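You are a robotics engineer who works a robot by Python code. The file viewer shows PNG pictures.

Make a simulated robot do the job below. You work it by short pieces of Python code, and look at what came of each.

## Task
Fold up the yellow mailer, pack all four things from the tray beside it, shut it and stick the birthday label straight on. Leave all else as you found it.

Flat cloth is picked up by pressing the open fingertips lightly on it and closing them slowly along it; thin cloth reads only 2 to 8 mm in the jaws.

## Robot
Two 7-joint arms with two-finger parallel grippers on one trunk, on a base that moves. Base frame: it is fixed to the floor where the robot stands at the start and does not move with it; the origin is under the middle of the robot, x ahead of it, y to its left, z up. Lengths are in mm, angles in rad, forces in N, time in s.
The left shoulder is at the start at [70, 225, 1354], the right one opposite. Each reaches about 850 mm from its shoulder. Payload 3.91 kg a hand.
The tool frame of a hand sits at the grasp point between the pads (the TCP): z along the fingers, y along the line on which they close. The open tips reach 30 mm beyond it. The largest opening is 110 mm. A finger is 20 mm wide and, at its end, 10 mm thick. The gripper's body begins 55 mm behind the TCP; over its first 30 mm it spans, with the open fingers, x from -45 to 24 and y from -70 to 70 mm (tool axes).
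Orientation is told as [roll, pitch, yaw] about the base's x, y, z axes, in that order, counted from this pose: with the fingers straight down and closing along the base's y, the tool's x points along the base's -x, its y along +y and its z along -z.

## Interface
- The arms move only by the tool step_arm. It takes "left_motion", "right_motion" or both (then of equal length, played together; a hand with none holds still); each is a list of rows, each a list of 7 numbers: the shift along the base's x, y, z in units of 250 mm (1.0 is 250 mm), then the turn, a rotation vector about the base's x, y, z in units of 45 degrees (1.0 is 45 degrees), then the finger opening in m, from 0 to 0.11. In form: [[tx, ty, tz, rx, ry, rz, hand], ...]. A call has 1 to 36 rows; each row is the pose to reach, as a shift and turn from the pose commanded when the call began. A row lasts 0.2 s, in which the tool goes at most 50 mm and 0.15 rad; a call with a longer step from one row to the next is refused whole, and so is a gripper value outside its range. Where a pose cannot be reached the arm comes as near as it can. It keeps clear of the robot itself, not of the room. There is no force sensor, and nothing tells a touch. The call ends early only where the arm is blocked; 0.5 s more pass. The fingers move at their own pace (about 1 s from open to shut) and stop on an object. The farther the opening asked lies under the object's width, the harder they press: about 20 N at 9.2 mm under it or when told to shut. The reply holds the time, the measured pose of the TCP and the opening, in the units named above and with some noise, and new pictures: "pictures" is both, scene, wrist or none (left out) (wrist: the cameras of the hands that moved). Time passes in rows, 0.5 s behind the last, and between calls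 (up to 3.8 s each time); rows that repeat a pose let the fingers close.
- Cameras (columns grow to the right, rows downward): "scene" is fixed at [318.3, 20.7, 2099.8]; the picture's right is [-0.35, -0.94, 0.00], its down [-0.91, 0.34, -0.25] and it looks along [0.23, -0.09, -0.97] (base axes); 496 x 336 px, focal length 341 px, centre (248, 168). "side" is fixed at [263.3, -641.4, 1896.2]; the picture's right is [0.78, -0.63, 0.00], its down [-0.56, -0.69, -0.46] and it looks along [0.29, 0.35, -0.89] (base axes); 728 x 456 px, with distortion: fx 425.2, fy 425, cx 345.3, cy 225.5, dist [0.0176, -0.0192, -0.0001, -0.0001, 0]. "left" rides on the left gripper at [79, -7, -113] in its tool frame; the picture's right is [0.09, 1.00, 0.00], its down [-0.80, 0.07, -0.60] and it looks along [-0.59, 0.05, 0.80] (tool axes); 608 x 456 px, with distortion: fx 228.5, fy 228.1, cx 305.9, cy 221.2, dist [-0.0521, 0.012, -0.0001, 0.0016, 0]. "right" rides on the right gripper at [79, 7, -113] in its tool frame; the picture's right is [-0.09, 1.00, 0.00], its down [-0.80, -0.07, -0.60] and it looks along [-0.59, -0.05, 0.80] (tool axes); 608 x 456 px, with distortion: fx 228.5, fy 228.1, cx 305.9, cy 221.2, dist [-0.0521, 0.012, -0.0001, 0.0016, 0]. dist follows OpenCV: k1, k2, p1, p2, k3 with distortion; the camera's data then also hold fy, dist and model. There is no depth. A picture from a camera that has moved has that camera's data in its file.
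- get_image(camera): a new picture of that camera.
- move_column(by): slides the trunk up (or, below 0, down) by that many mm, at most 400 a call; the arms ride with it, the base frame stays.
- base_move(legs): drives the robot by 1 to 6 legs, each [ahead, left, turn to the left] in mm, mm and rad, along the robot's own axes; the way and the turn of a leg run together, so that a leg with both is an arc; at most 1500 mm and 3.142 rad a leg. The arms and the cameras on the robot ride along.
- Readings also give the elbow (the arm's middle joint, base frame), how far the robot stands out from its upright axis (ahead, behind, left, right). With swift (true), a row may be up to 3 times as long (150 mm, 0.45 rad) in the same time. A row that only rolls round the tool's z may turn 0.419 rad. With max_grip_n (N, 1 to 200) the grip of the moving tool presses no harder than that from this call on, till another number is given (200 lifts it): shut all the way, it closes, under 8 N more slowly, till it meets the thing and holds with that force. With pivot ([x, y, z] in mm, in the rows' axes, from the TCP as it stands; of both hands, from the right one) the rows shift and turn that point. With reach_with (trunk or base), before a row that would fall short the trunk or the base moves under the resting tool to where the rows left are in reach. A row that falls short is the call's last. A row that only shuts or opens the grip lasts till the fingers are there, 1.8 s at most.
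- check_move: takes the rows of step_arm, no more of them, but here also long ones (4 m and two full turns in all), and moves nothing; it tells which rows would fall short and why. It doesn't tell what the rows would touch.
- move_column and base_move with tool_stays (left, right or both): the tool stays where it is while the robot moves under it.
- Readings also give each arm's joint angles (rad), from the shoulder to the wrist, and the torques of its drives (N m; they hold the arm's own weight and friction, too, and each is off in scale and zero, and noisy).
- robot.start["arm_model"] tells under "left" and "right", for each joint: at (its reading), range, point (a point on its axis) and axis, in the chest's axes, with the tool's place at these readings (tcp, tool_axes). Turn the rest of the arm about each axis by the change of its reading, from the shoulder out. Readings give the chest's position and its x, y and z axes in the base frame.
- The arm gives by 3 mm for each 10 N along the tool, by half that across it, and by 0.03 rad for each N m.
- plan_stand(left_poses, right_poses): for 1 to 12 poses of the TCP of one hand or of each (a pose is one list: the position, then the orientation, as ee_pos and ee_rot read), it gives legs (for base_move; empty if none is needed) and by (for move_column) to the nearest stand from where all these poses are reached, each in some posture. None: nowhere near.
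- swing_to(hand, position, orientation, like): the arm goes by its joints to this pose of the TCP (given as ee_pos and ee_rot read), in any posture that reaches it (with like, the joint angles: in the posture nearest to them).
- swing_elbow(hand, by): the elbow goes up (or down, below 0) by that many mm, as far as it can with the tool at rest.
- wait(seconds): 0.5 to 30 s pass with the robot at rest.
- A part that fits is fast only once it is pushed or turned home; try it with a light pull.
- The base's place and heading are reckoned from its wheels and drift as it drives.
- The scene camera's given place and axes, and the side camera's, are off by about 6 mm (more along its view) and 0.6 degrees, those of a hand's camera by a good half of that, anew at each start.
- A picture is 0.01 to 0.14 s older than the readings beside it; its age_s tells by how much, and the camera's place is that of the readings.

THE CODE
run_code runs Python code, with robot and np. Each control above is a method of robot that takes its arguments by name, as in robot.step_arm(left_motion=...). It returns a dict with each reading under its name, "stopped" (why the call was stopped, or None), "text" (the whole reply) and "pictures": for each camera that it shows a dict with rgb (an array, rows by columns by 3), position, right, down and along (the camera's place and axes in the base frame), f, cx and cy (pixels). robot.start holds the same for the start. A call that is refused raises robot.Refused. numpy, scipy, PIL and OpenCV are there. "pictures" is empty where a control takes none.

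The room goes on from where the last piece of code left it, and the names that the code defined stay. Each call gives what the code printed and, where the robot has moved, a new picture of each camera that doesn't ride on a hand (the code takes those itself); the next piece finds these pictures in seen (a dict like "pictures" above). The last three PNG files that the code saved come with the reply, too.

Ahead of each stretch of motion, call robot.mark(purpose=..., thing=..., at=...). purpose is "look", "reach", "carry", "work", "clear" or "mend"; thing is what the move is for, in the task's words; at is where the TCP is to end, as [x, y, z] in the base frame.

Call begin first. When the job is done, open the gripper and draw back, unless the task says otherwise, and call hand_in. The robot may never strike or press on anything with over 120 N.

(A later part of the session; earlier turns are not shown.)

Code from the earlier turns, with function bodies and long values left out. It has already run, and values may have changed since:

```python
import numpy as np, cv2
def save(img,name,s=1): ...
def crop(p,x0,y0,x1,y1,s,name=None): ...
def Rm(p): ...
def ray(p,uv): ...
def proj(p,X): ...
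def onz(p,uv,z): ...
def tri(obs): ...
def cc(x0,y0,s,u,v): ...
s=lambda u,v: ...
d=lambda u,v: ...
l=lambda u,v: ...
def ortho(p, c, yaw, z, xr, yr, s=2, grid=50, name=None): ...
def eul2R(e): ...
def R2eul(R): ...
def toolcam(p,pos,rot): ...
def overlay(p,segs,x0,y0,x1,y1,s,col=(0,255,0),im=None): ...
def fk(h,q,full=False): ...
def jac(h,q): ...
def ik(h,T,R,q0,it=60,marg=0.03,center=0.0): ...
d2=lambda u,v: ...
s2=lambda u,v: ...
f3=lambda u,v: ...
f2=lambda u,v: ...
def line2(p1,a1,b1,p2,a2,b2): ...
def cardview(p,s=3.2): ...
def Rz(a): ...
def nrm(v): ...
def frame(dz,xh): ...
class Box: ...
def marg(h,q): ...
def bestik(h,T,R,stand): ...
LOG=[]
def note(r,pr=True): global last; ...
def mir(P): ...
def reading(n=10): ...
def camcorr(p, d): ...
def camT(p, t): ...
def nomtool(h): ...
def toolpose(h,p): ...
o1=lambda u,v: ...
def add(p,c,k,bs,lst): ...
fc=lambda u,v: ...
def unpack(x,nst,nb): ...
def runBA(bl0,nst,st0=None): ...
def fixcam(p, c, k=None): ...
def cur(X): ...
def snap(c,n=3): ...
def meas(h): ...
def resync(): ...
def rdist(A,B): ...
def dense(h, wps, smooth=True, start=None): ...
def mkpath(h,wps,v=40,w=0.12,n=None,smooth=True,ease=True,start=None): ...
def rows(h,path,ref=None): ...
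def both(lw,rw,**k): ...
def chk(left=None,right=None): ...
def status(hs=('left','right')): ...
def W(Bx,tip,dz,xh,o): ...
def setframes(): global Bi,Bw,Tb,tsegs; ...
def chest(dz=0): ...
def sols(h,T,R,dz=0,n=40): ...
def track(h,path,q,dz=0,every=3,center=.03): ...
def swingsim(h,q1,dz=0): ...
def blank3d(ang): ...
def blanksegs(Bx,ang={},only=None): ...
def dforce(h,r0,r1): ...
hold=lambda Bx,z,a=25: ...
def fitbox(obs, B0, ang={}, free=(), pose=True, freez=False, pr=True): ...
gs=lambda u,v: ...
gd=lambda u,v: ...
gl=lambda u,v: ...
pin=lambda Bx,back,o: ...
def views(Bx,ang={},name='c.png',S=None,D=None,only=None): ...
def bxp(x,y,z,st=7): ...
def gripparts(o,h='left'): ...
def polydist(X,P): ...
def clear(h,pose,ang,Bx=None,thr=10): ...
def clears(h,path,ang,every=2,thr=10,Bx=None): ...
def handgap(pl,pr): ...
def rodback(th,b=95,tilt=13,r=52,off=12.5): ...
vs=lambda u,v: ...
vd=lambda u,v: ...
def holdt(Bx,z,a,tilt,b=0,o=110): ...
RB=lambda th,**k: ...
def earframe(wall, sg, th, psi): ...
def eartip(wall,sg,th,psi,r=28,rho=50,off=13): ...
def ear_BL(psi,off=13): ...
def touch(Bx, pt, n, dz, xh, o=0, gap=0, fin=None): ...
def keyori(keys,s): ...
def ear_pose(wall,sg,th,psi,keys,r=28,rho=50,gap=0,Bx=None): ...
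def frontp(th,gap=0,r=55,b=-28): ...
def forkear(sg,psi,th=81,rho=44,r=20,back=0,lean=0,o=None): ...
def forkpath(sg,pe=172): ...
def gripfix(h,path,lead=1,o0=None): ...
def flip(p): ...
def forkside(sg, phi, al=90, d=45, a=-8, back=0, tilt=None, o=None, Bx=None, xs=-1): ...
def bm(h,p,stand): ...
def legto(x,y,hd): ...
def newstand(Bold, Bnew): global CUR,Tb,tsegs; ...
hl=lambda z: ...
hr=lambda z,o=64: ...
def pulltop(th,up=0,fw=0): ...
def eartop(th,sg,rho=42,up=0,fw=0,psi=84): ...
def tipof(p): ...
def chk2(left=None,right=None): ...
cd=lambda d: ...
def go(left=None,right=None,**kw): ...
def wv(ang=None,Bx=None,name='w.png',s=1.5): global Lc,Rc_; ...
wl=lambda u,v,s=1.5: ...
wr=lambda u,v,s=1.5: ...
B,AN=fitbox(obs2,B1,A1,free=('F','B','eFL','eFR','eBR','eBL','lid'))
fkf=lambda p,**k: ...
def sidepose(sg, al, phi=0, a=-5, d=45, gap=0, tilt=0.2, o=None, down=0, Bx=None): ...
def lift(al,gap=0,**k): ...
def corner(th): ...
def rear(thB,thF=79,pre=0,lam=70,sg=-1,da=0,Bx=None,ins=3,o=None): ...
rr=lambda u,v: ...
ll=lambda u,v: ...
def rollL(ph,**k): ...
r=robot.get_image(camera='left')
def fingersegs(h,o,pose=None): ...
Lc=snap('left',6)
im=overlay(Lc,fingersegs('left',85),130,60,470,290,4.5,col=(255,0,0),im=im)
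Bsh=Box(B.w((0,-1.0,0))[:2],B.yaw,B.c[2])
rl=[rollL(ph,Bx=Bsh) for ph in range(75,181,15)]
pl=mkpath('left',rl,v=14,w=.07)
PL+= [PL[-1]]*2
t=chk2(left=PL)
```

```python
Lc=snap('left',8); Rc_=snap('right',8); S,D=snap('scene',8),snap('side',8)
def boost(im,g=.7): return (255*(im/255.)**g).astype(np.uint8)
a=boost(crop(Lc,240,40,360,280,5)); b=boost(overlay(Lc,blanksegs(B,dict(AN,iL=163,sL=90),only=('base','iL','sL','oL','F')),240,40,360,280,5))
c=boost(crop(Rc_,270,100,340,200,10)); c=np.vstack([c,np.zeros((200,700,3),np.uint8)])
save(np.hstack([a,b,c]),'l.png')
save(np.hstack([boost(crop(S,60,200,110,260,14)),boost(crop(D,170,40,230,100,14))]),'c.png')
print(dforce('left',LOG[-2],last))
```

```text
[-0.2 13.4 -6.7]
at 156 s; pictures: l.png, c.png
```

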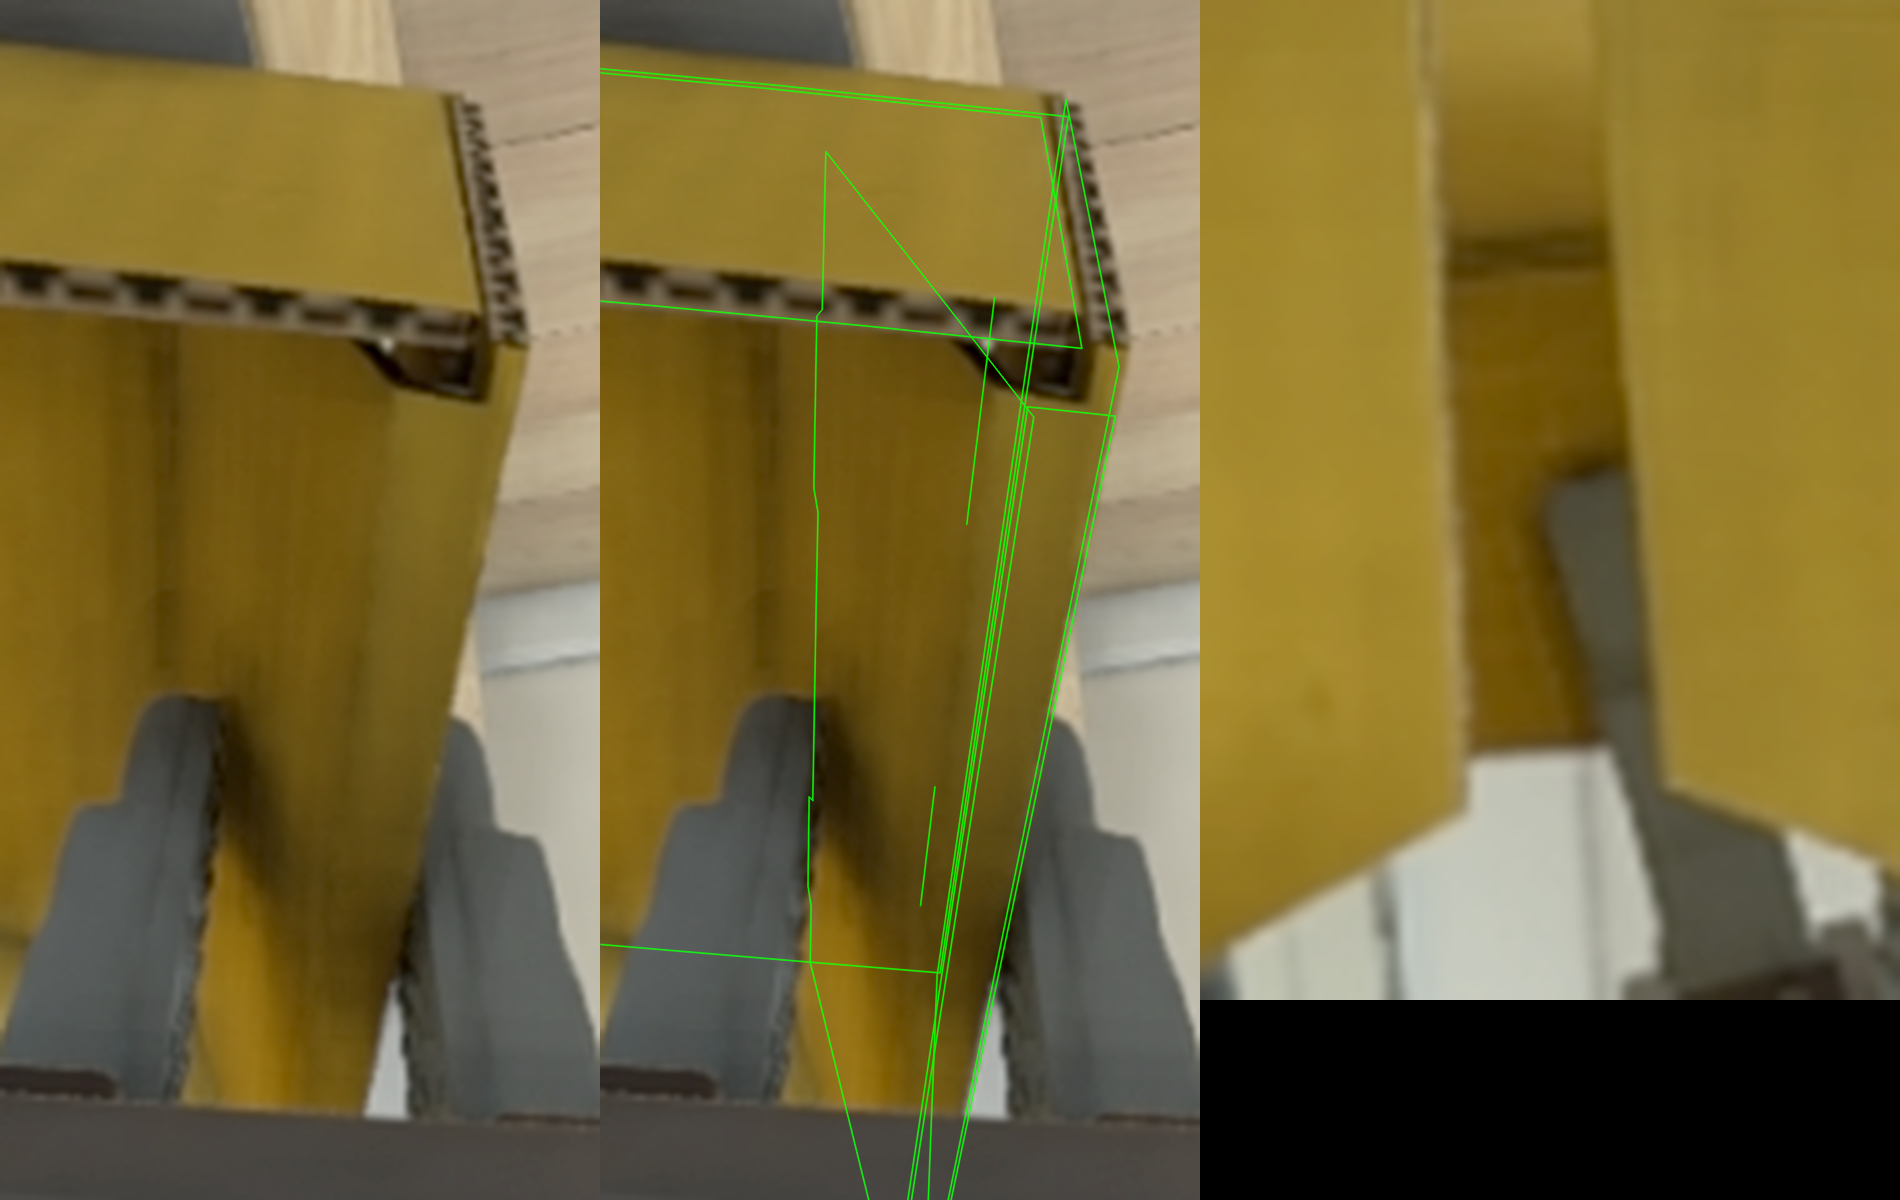

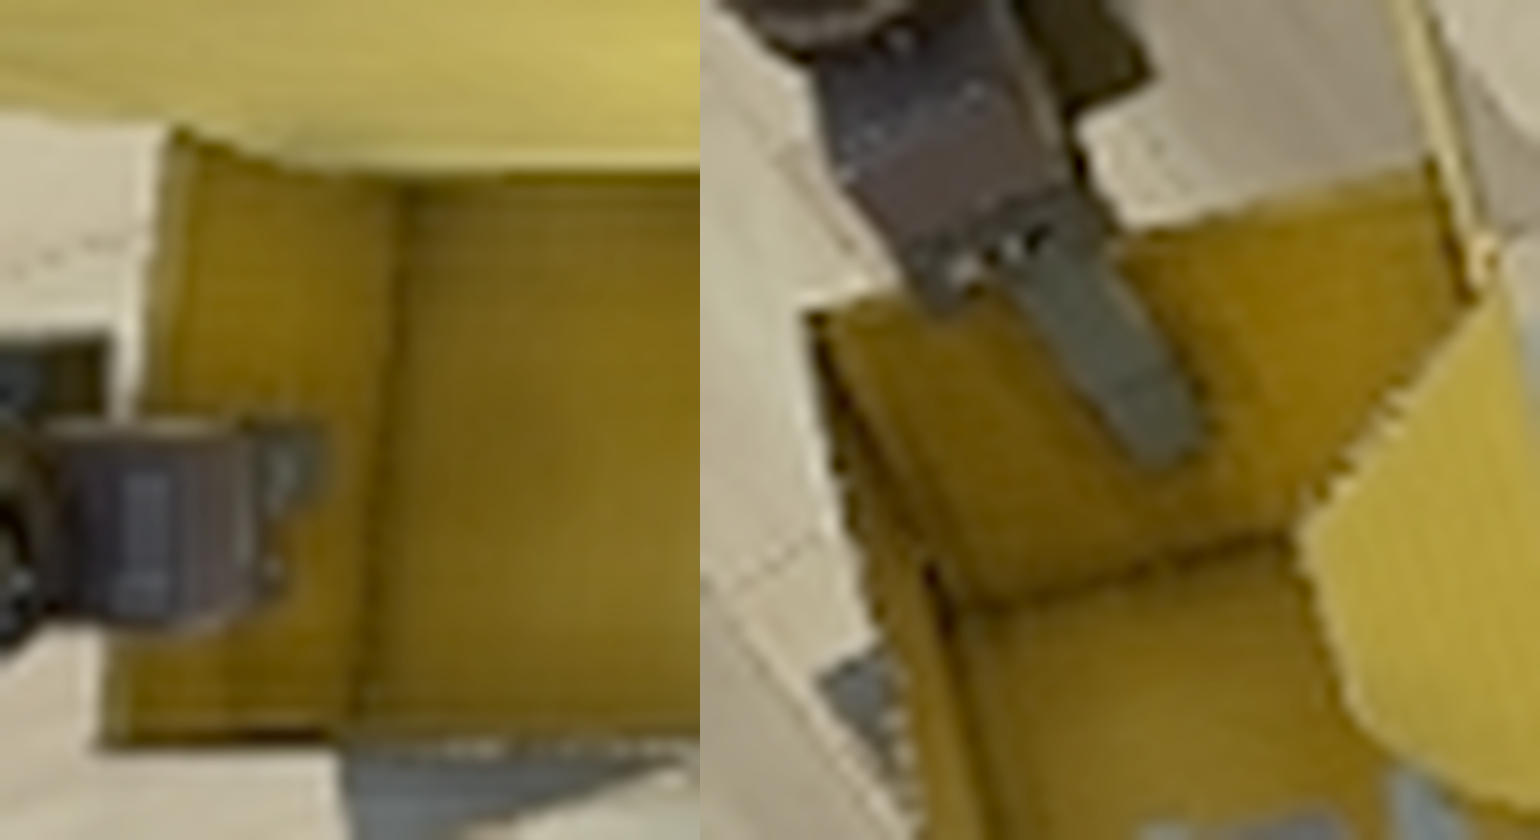

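```python
def pinch(sg,op,z,g=0,cmd=None,gam=2,a=-4,tilt=.2,Bx=None,face=113):
    return W(Bx or B,(a,sg*(face+g-op/2),z),(tilt,-sg*np.tan(np.radians(gam)),-1),(-1,0,0),op if cmd is None else cmd)
PL=[pinch(1,22,31,cmd=19,a=-7),pinch(1,26,33,g=1,cmd=30,a=-6),pinch(1,33,29,g=1.5,cmd=37,a=-5),pinch(1,39,22,g=1.5,cmd=43),pinch(1,43,16,g=1.5,cmd=43)]
for op,cm,z in((42,37,15.5),(37,30,15.7),(32,23,16),(27,16,16.5),(22,9,17),(17,0,17.5),(13,0,18),(10,0,18),(9,0,18),(9,0,18)): PL.append(pinch(1,op,z,cmd=cm))
t=chk2(left=PL); print(t)
if t.startswith('every'):
    r0=last
    robot.mark(purpose='mend',thing='yellow mailer: left inner wall out against the ears',at=[float(x) for x in PL[-1][0]])
    go(left=PL); status(('right',))
    S,D=views(B,AN); wv(None)
```

```text
every row is in reach
t 160.0 chest z 1300.1
left tip(B) [ -2.9 108.2  13.8] err [ 1.2 -0.7 -4.1] rot err 0.013 open 9.8 q [1.447, 0.421, -2.087, 1.735, -0.897, -0.354, 2.564] tau [22.93, 1.17, 6.08, 1.12, -0.11, -0.52, 0.01] elbow [-157.1  344.4  452.8]
t 160.0 chest z 1300.1
right tip(B) [  0.2 -86.8  67.1] err [ 1.  -2.   2.3] rot err 0.005 open 45.5 q [0.902, 1.194, -1.909, 1.768, 0.15, 0.574, 0.761] tau [6.43, 5.6, 2.41, 2.14, -0.17, -0.59, 0.09] elbow [-115.7 -502.5  411.5]
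at 160 s; pictures: scene, side, c.png, w.png
```

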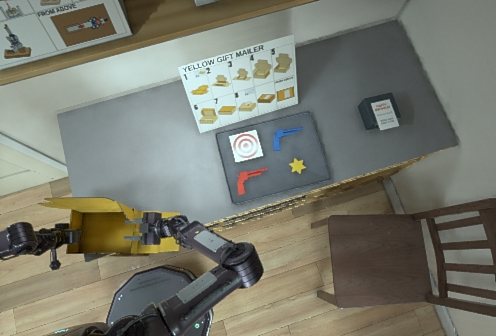

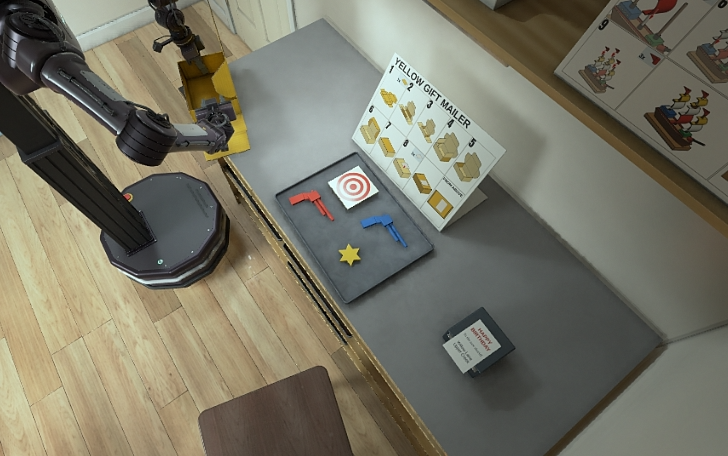

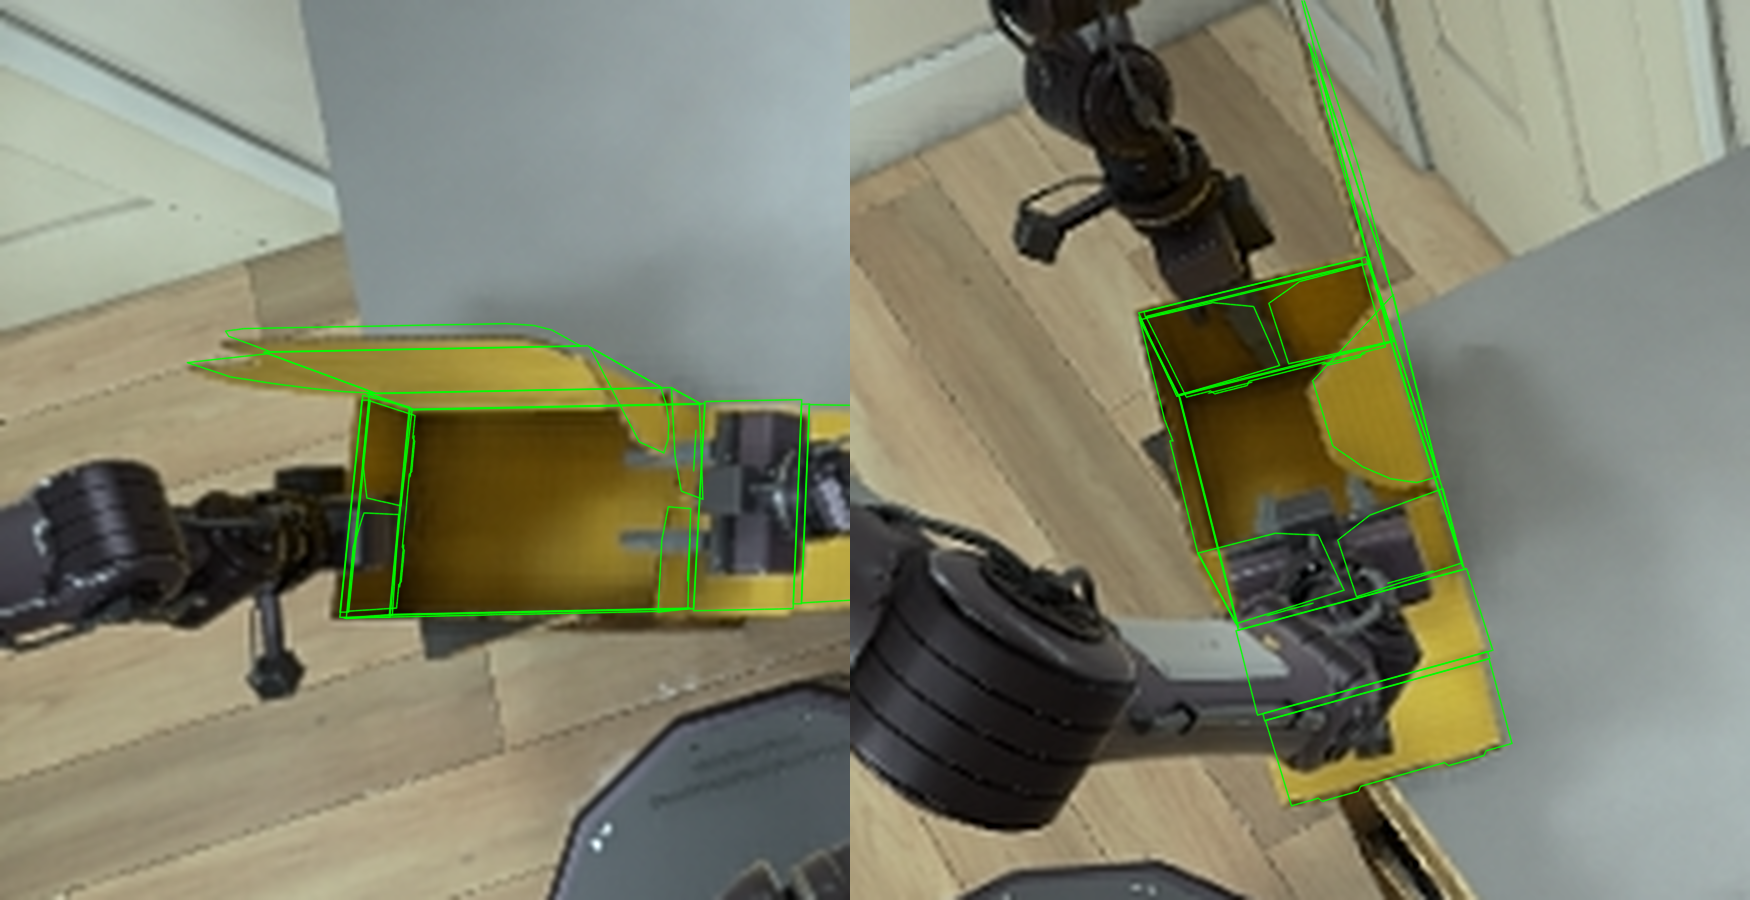

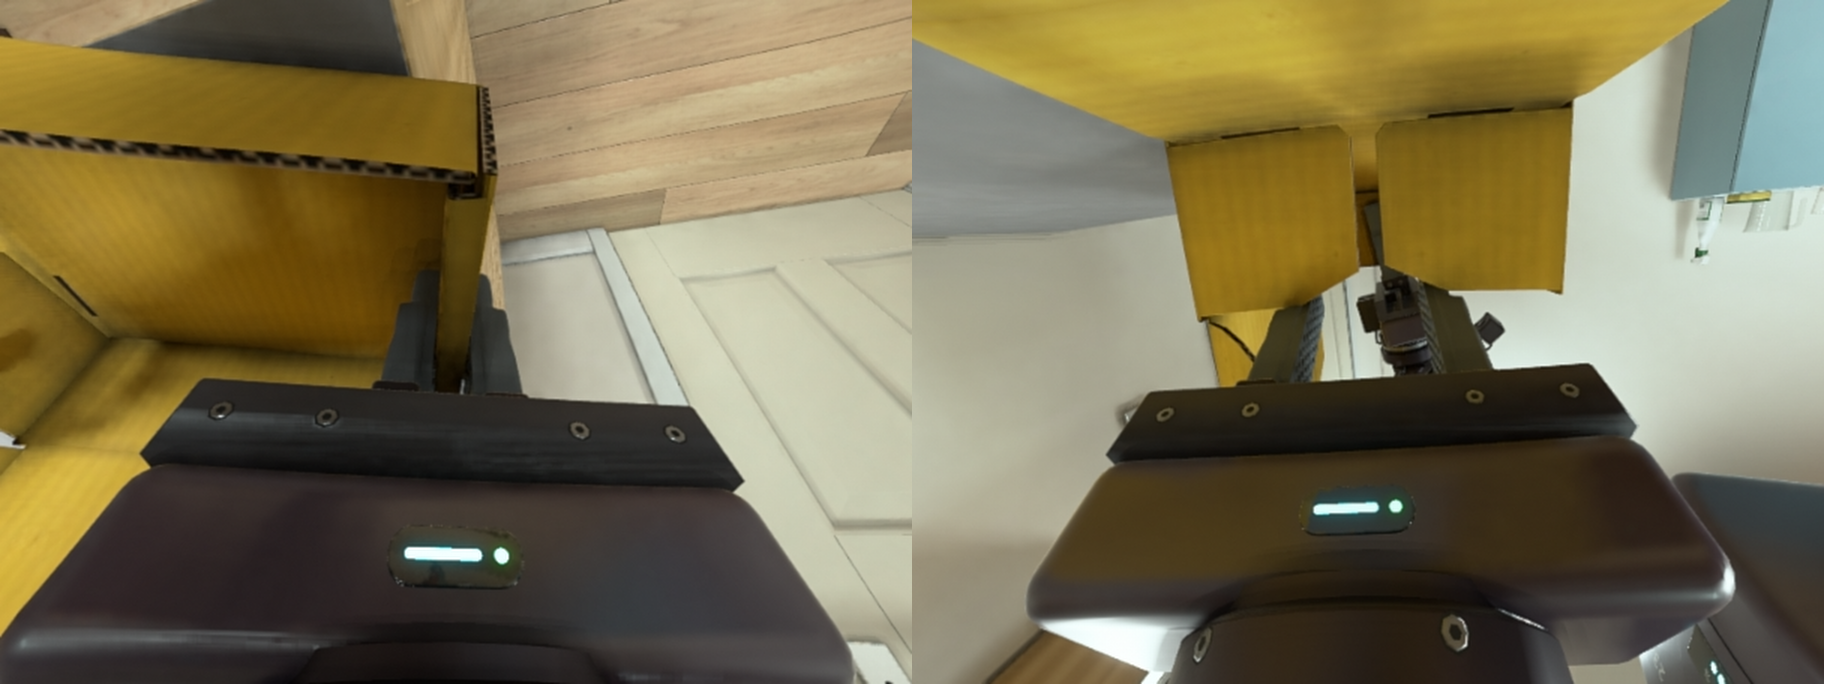

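```python
Lc=snap('left',8); Rc_=snap('right',8)
a=boost(crop(Lc,260,40,350,280,5)); 
a2_=boost(crop(Lc,285,100,340,150,12))
c=boost(crop(Rc_,285,110,325,160,12),.6)
o=np.zeros((1200,450+660,3),np.uint8); o[:,:450]=a; o[:600,450:]=a2_; o[600:,450:930]=c
save(o,'l.png')
```

```text
at 160 s; pictures: l.png
```

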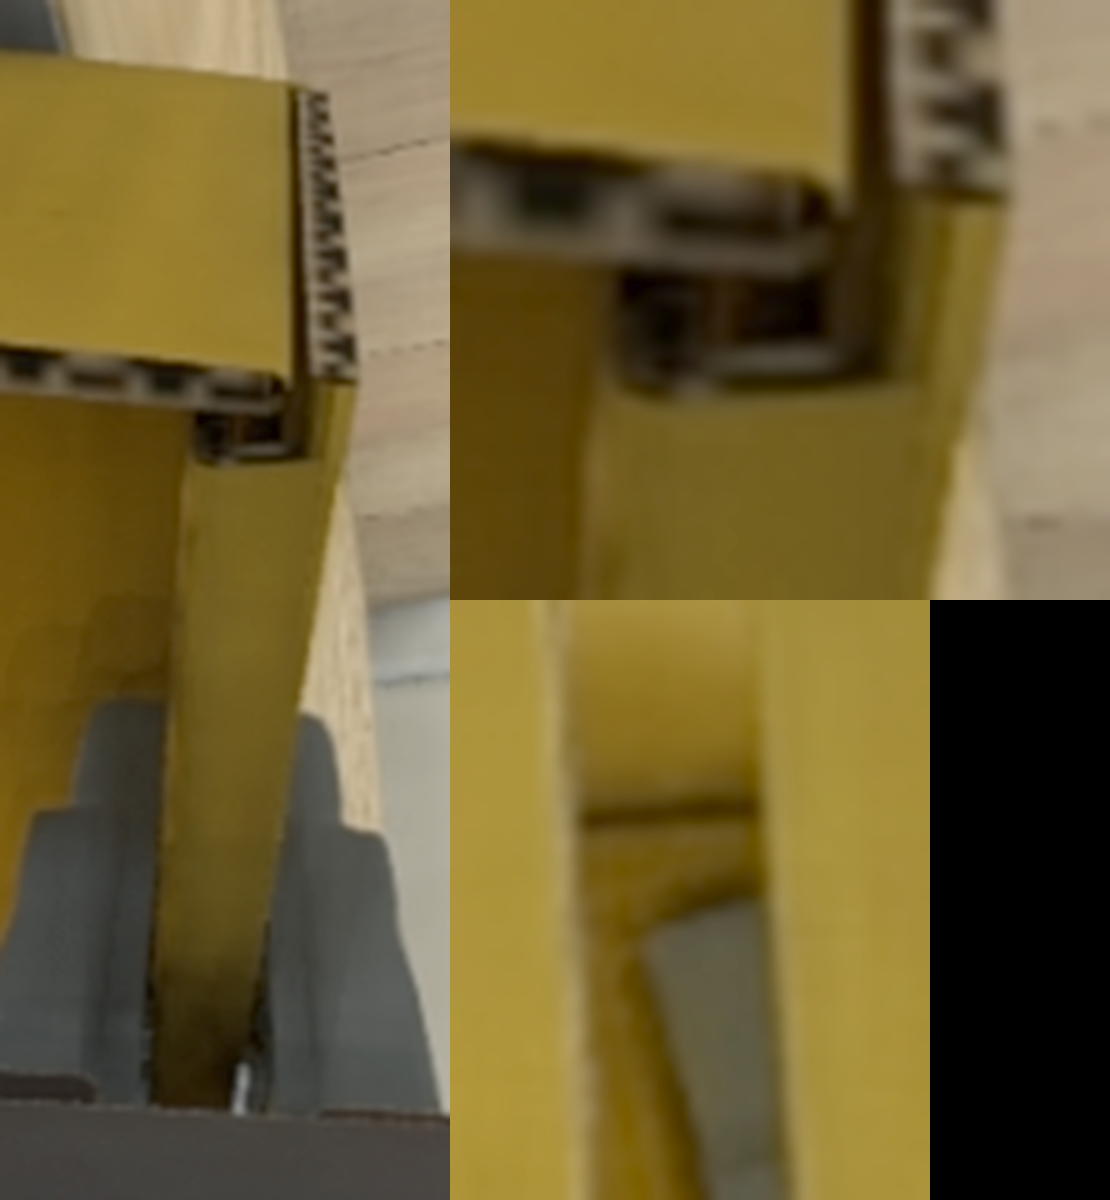

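```python
PL=[pinch(1,9,z,cmd=4.2,gam=1) for z in (15,12,9,6,4,4)]
r0=last
robot.mark(purpose='work',thing='yellow mailer: press left tabs into their slots',at=[float(x) for x in PL[-1][0]])
go(left=PL); print(dforce('left',r0,last))
def zoomL(name='l.png'):
    global Lc,Rc_
    Lc=snap('left',8); Rc_=snap('right',8)
    a=boost(crop(Lc,260,40,350,280,5)); a2_=boost(crop(Lc,285,100,340,150,12)); c=boost(crop(Rc_,285,110,325,160,12),.6)
    o=np.zeros((1200,450+660,3),np.uint8); o[:,:450]=a; o[:600,450:]=a2_; o[600:,450:930]=c; save(o,name)
zoomL()
```

```text
t 161.6 chest z 1302.2
left tip(B) [ -1.8 108.4   8.2] err [ 2.  -0.4  4.1] rot err 0.013 open 10.5 q [1.435, 0.396, -2.107, 1.71, -0.881, -0.372, 2.564] tau [13.35, -0.99, 3.49, 0.98, 0.53, 0.16, 0.04] elbow [-155.   338.   447.6]
[  2.3  -5.3 -21.5]
at 162 s; pictures: scene, side, l.png
```

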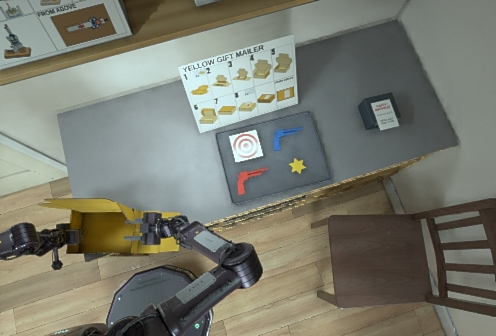

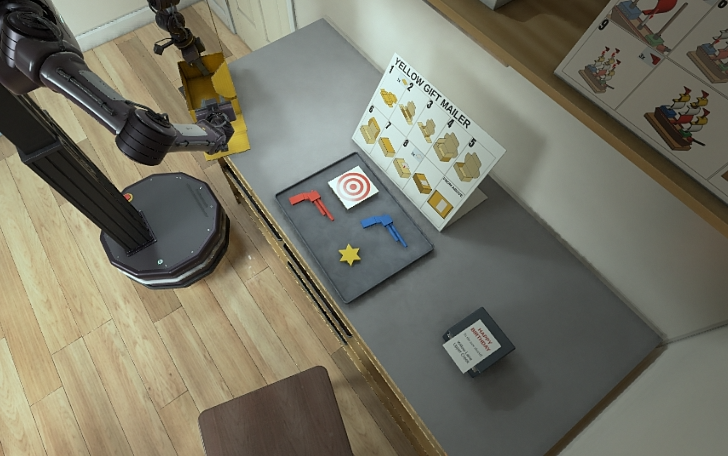

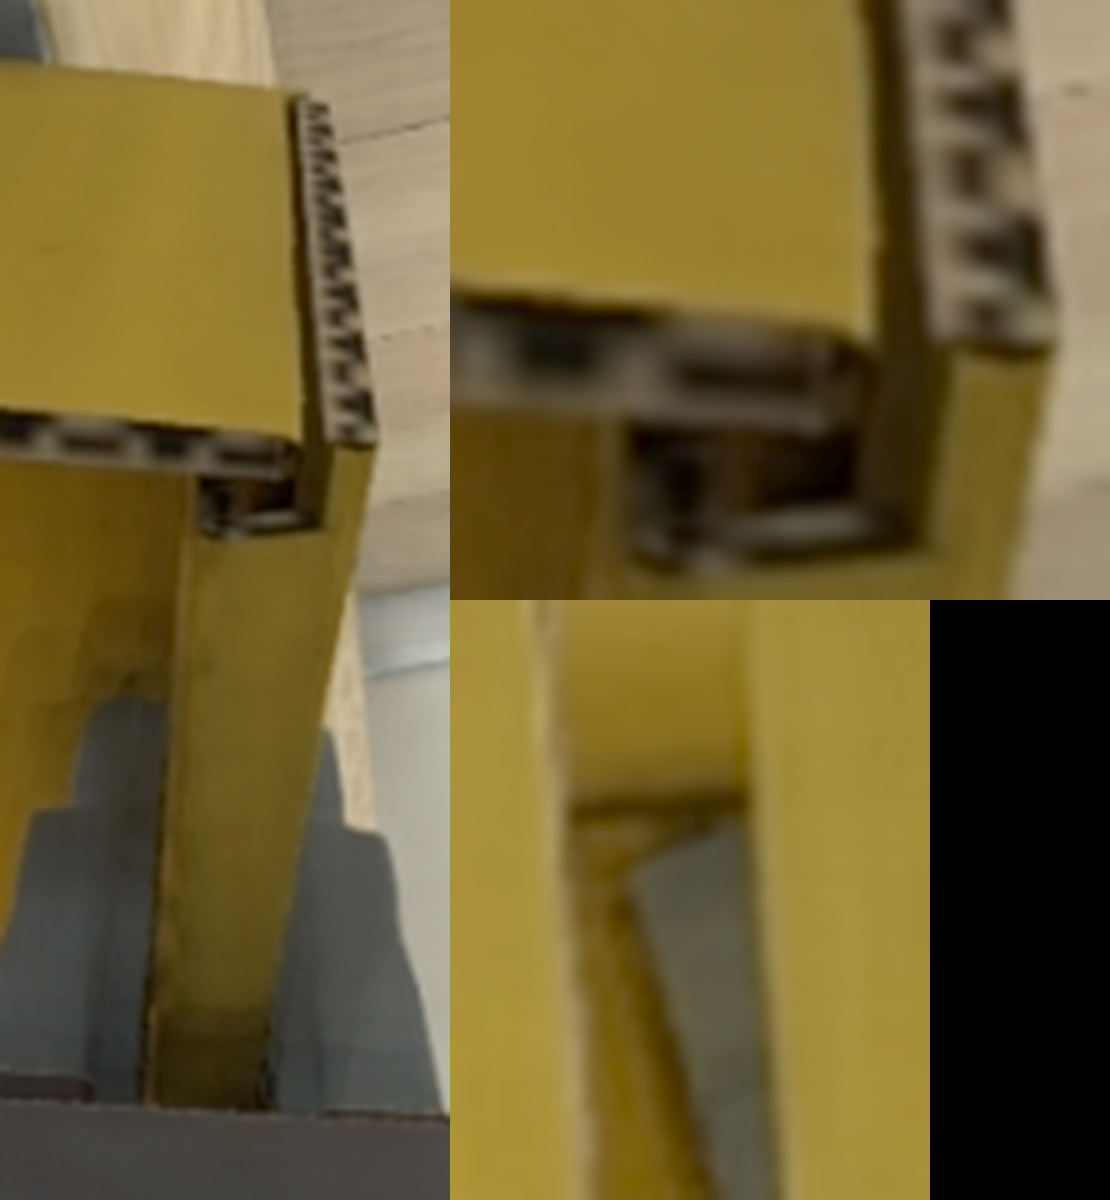

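```python
def ona(p,uv,a,Bx=None):
    Bx=Bx or B; o=Bx.l(p['position']); v=Bx.R.T@ray(p,uv); return o+v*(a-o[0])/v[0]
Lc=snap('left',16)
im=boost(crop(Lc,270,95,360,185,12),.6); save(im,'l.png')
z12=lambda u,v:cc(285,100,12,u-450,v)
print('cam',B.l(Lc['position']))
for n,uv,a in [('spine top inner',z12(665,578),-74),('spine top outer',z12(935,552),-74),('inner wall face',z12(632,480),-73.5),('inner wall back',z12(715,470),-73.5),('outer wall top out',z12(1052,352),-77.5),('outer wall top in',z12(945,345),-77.5),('front wall top',z12(460,290),-78.3),('fw end',z12(868,340),-78.3)]:
    print(n,ona(Lc,uv,a).round(1))
z5=lambda u,v:cc(260,40,5,u,v)
for n,uv,a in [('outer wall bot out',z5(325,100),-77.5),('outer wall bot in',z5(300,100),-77.5),('fw bot',z5(288,92),-77.7)]: print(n,ona(Lc,uv,a).round(1))
print([ (l['t'],l['left_opening'],l['right_opening']) for l in LOG if min(l['left_opening'],l['right_opening'])<12 and max(min(l['left_opening'],99),0)>0][:40])
```

```text
cam [-104.3  105.   125.2]
spine top inner [-74.  105.8  73. ]
spine top outer [-74.  111.6  71. ]
inner wall face [-73.5 105.   68.1]
inner wall back [-73.5 106.8  67.3]
outer wall top out [-77.5 113.8  68.4]
outer wall top in [-77.5 111.4  68.6]
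front wall top [-78.3 101.2  69.7]
fw end [-78.3 109.6  70.3]
outer wall bot out [-77.5 114.   -3.3]
outer wall bot in [-77.5 111.6  -2.3]
fw bot [-77.7 110.5  -3.9]
[(28.8, 2.4, 110.0), (124.0, 4.7, 63.3), (131.1, 7.5, 63.3), (160.0, 9.8, 45.5), (161.6, 10.5, 44.9)]
at 162 s; pictures: l.png
```

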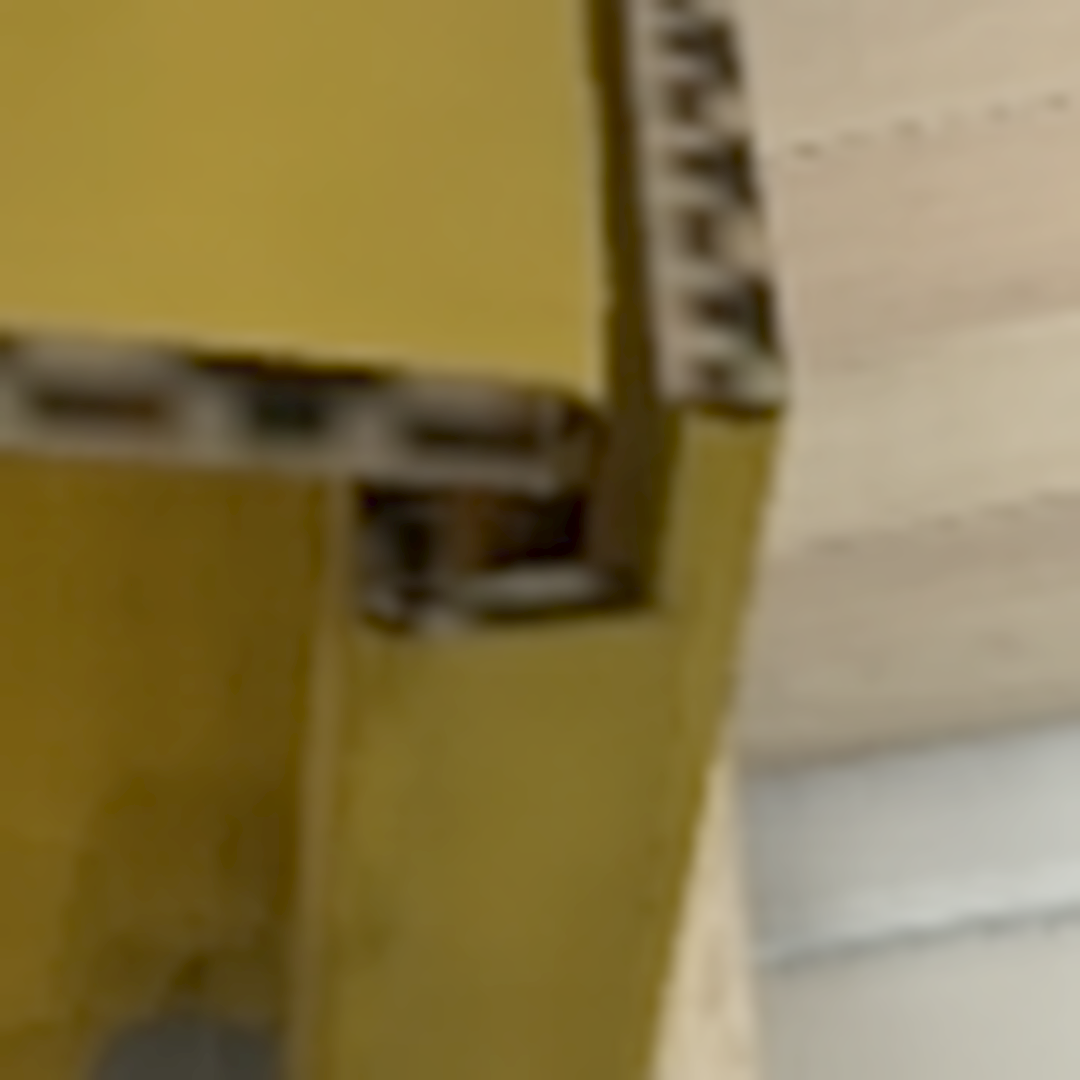

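```python
z12b=lambda u,v:cc(270,95,12,u,v)
print([B.l(onz(Lc,z12b(*uv),B.c[2]+2)).round(1) for uv in((322,500),(290,980))])
def pinch2(sg,gam,z,op=10.5,cmd=4.2,a=-4,face=113.3,Bx=None,tilt=.2):
    # the outer pad stays on the outer wall's top edge
    return W(Bx or B,(a,sg*(face-(73-z-4)*np.tan(np.radians(gam))-op/2),z),(tilt,-sg*np.tan(np.radians(gam)),-1),(-1,0,0),cmd)
PL=[pinch2(1,g,z) for g,z in((0,4),(-1.2,3.5),(-2.4,3),(-3.6,2.5),(-4.5,2),(-4.5,1.5))]
r1=last
robot.mark(purpose='work',thing='yellow mailer: press left tabs into their slots',at=[float(x) for x in PL[-1][0]])
go(left=PL); print(dforce('left',r0,last))
Lc=snap('left',12); Rc_=snap('right',8)
save(np.hstack([boost(crop(Lc,265,90,365,190,10),.6),boost(crop(Rc_,280,100,330,150,20),.6)]),'l.png')
```

```text
[array([-39.8, 102.9,   2. ]), array([-11.3, 102.7,   2. ])]
t 163.0 chest z 1301.7
left tip(B) [ -0.5 110.2   4.8] err [ 3.4 -2.3  3.3] rot err 0.029 open 11.1 q [1.391, 0.372, -2.053, 1.681, -0.972, -0.421, 2.566] tau [14.85, 1.66, 2.08, 0.11, -0.59, -0.48, -0.09] elbow [-150.5  329.8  435.6]
[  1.2   1.  -17.7]
at 163 s; pictures: scene, side, l.png
```

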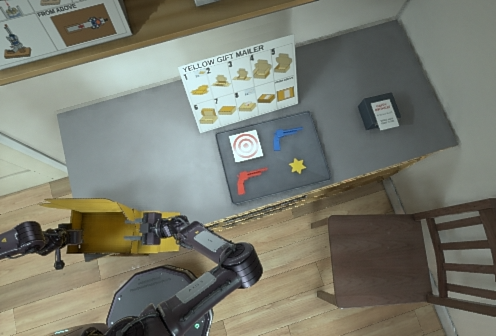

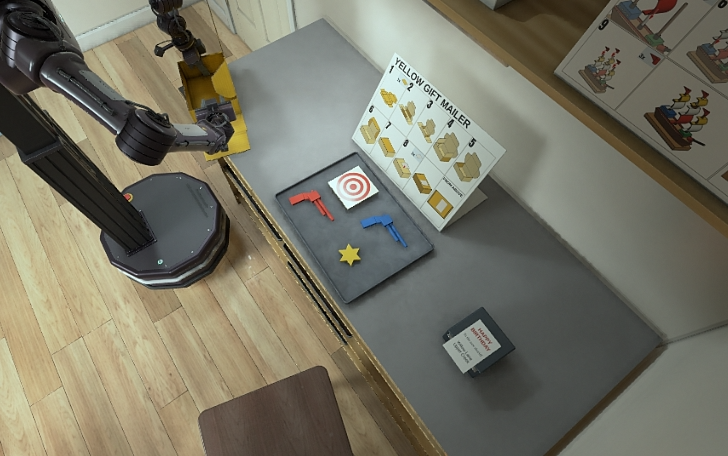

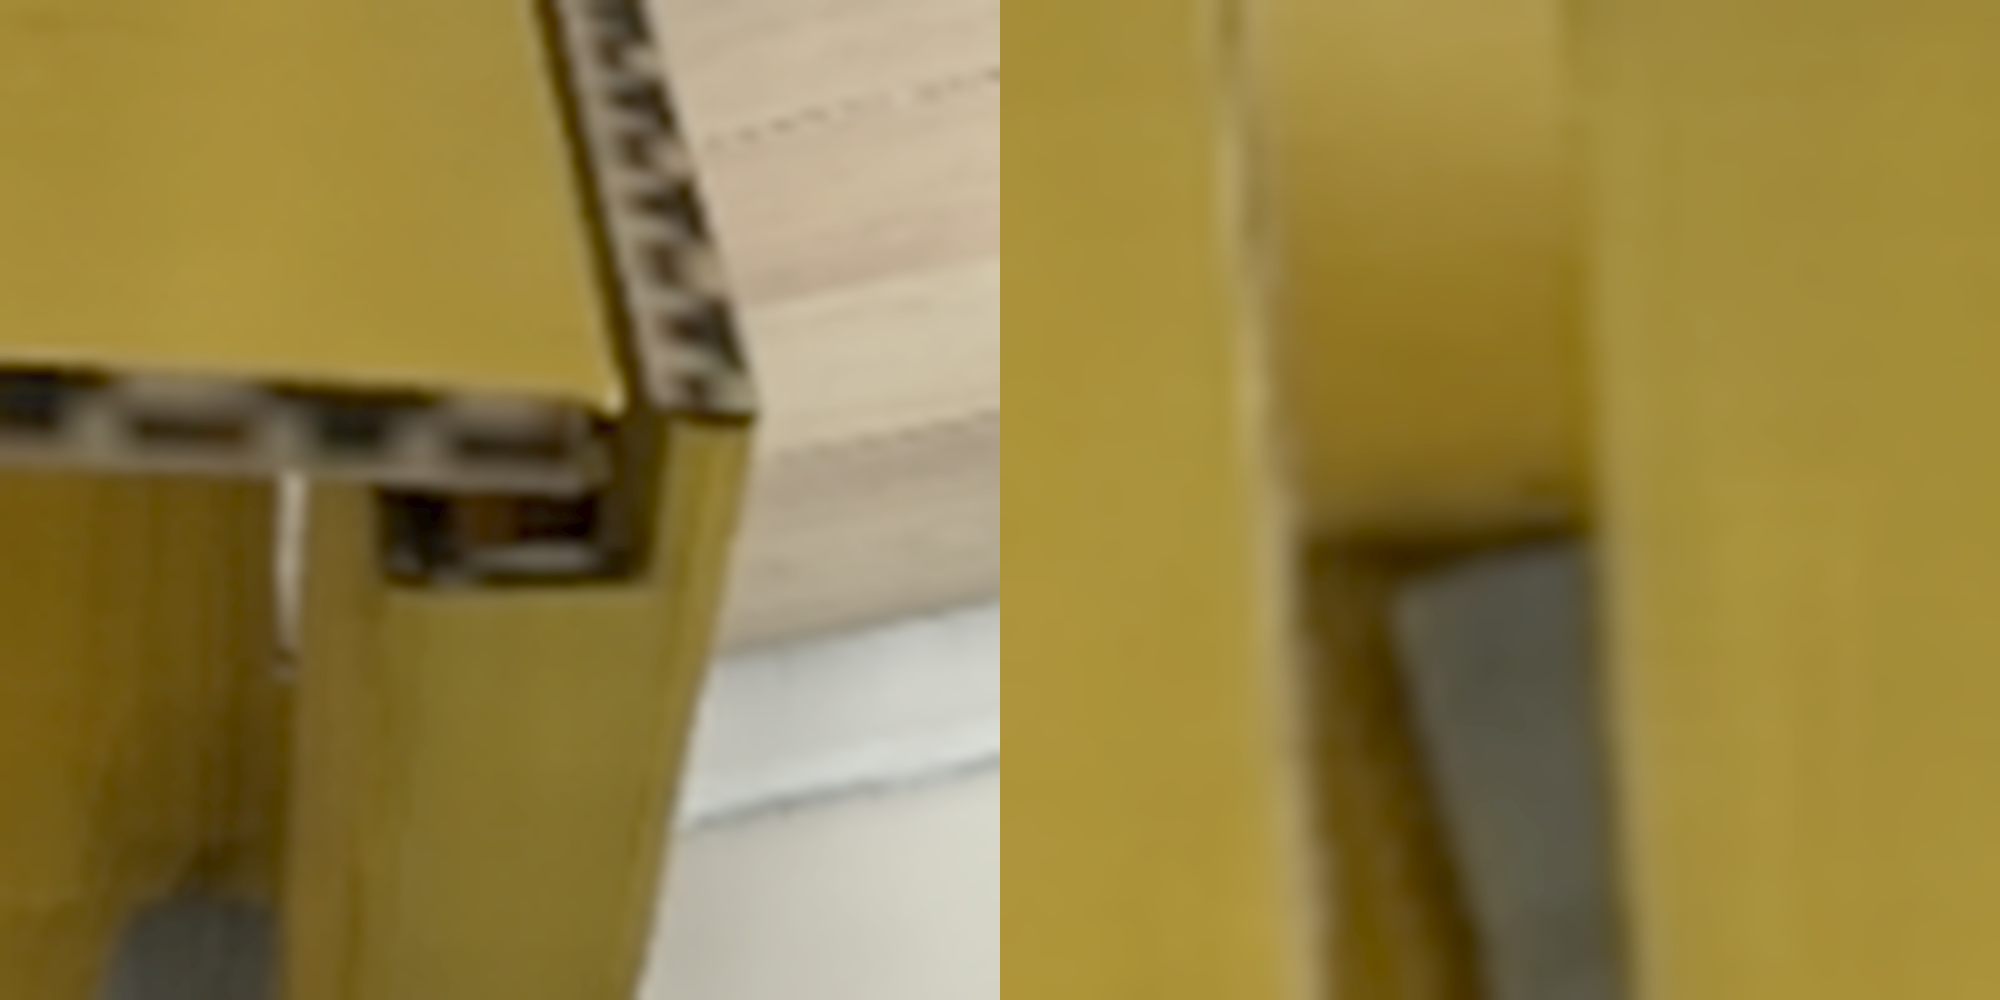

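```python
z10=lambda u,v:cc(265,90,10,u,v)
print('cam',B.l(Lc['position']))
for n,uv,a in [('spine top inner',z10(410,591),-74),('spine top outer',z10(650,588),-74),('outer wall top out',z10(755,418),-77.5),('outer wall top in',z10(665,412),-77.5),('front wall top',z10(10,362),-78.3),('fw end',z10(610,412),-78.3)]:
    print(n,ona(Lc,uv,a).round(1))
print([B.l(onz(Lc,z10(*uv),B.c[2])).round(1) for uv in((280,480),(302,480),(278,660),(297,660),(283,880))])
wv(None)
```

```text
cam [-102.4  100.4  121.9]
spine top inner [-74.  104.6  72.9]
spine top outer [-74.  110.5  72.2]
outer wall top out [-77.5 112.7  70.2]
outer wall top in [-77.5 110.6  70.1]
front wall top [-78.3  95.2  71.2]
fw end [-78.3 108.9  72. ]
[array([-38.3, 103. ,   0. ]), array([-38.4, 104.2,   0. ]), array([-26.6, 103.3,   0. ]), array([-26.6, 104.5,   0. ]), array([-10.1, 104.3,   0. ])]
at 163 s; pictures: w.png
```

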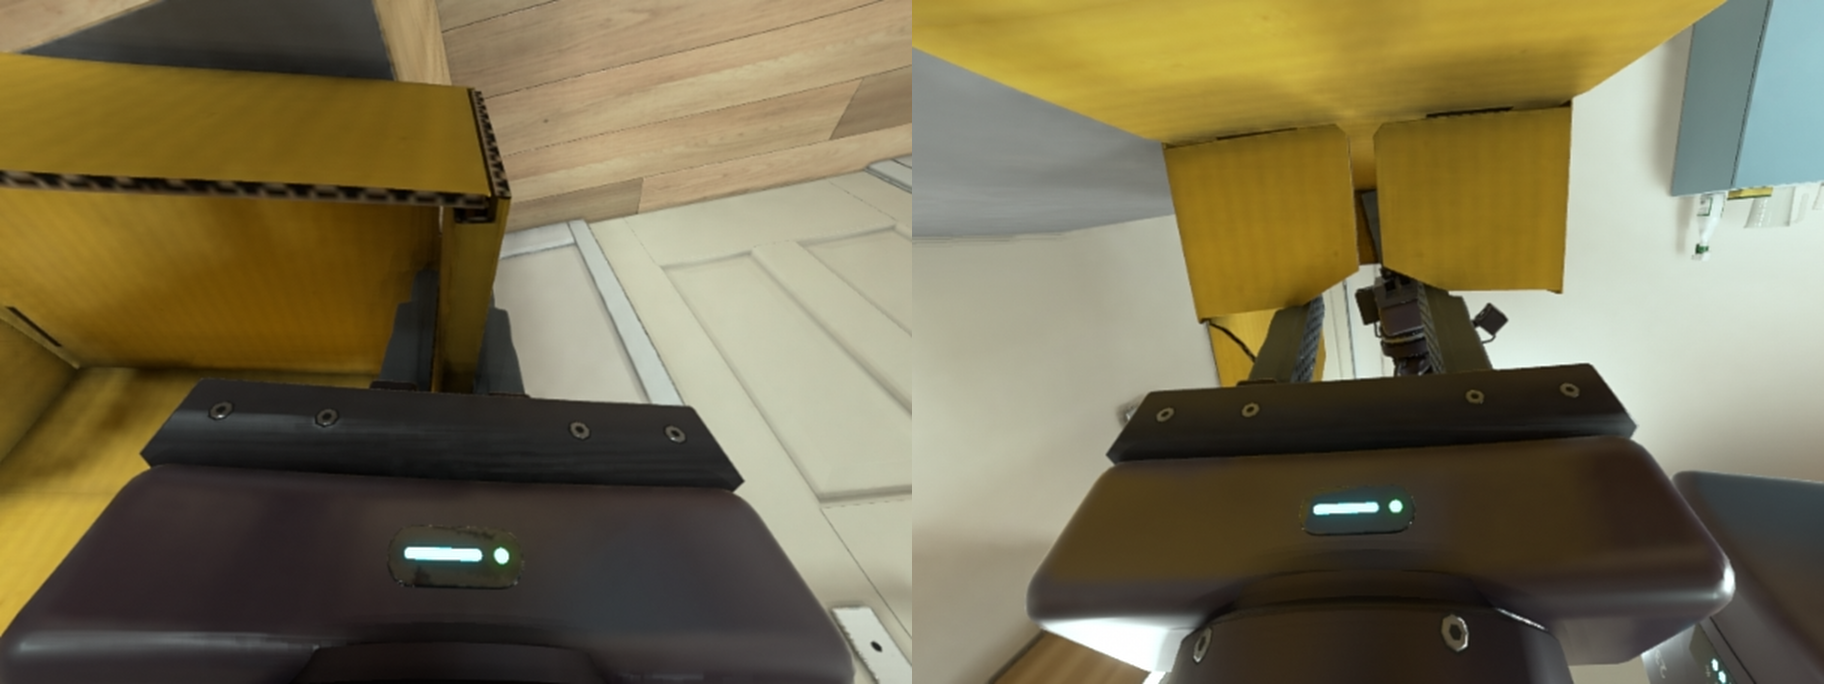

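```python
PL=[pinch2(1,-3,6.5,cmd=9.5,a=-3),pinch(1,10,9,cmd=18,gam=-1.5,a=-2,face=114.5),pinch(1,10,12,cmd=26,gam=0,a=-2,face=113.5),pinch(1,10,24,cmd=26,gam=0,a=-2,face=113.5),pinch(1,10,42,cmd=26,gam=0,a=0,face=113.5),pinch(1,10,62,cmd=26,gam=0,a=3,face=113.5)]
robot.mark(purpose='work',thing='yellow mailer: see that the left wall holds, then press its top',at=[float(x) for x in PL[-1][0]])
go(left=PL)
Lc=snap('left',12); Rc_=snap('right',8); S,D=views(B,AN)
save(np.hstack([boost(crop(Lc,220,30,400,270,4.5),.7),boost(crop(Rc_,280,100,334,154,20),.6)]),'l.png')
```

```text
t 164.8 chest z 1302.8
left tip(B) [  3.7 107.4  58.2] err [ 0.6 -1.1 -3.8] rot err 0.005 open 26.5 q [1.484, 0.443, -1.983, 1.794, -1.047, -0.347, 2.611] tau [21.35, -0.47, 6.82, 0.76, 0.17, -0.23, -0.04] elbow [-161.4  349.7  469.1]
at 165 s; pictures: scene, side, c.png, l.png
```

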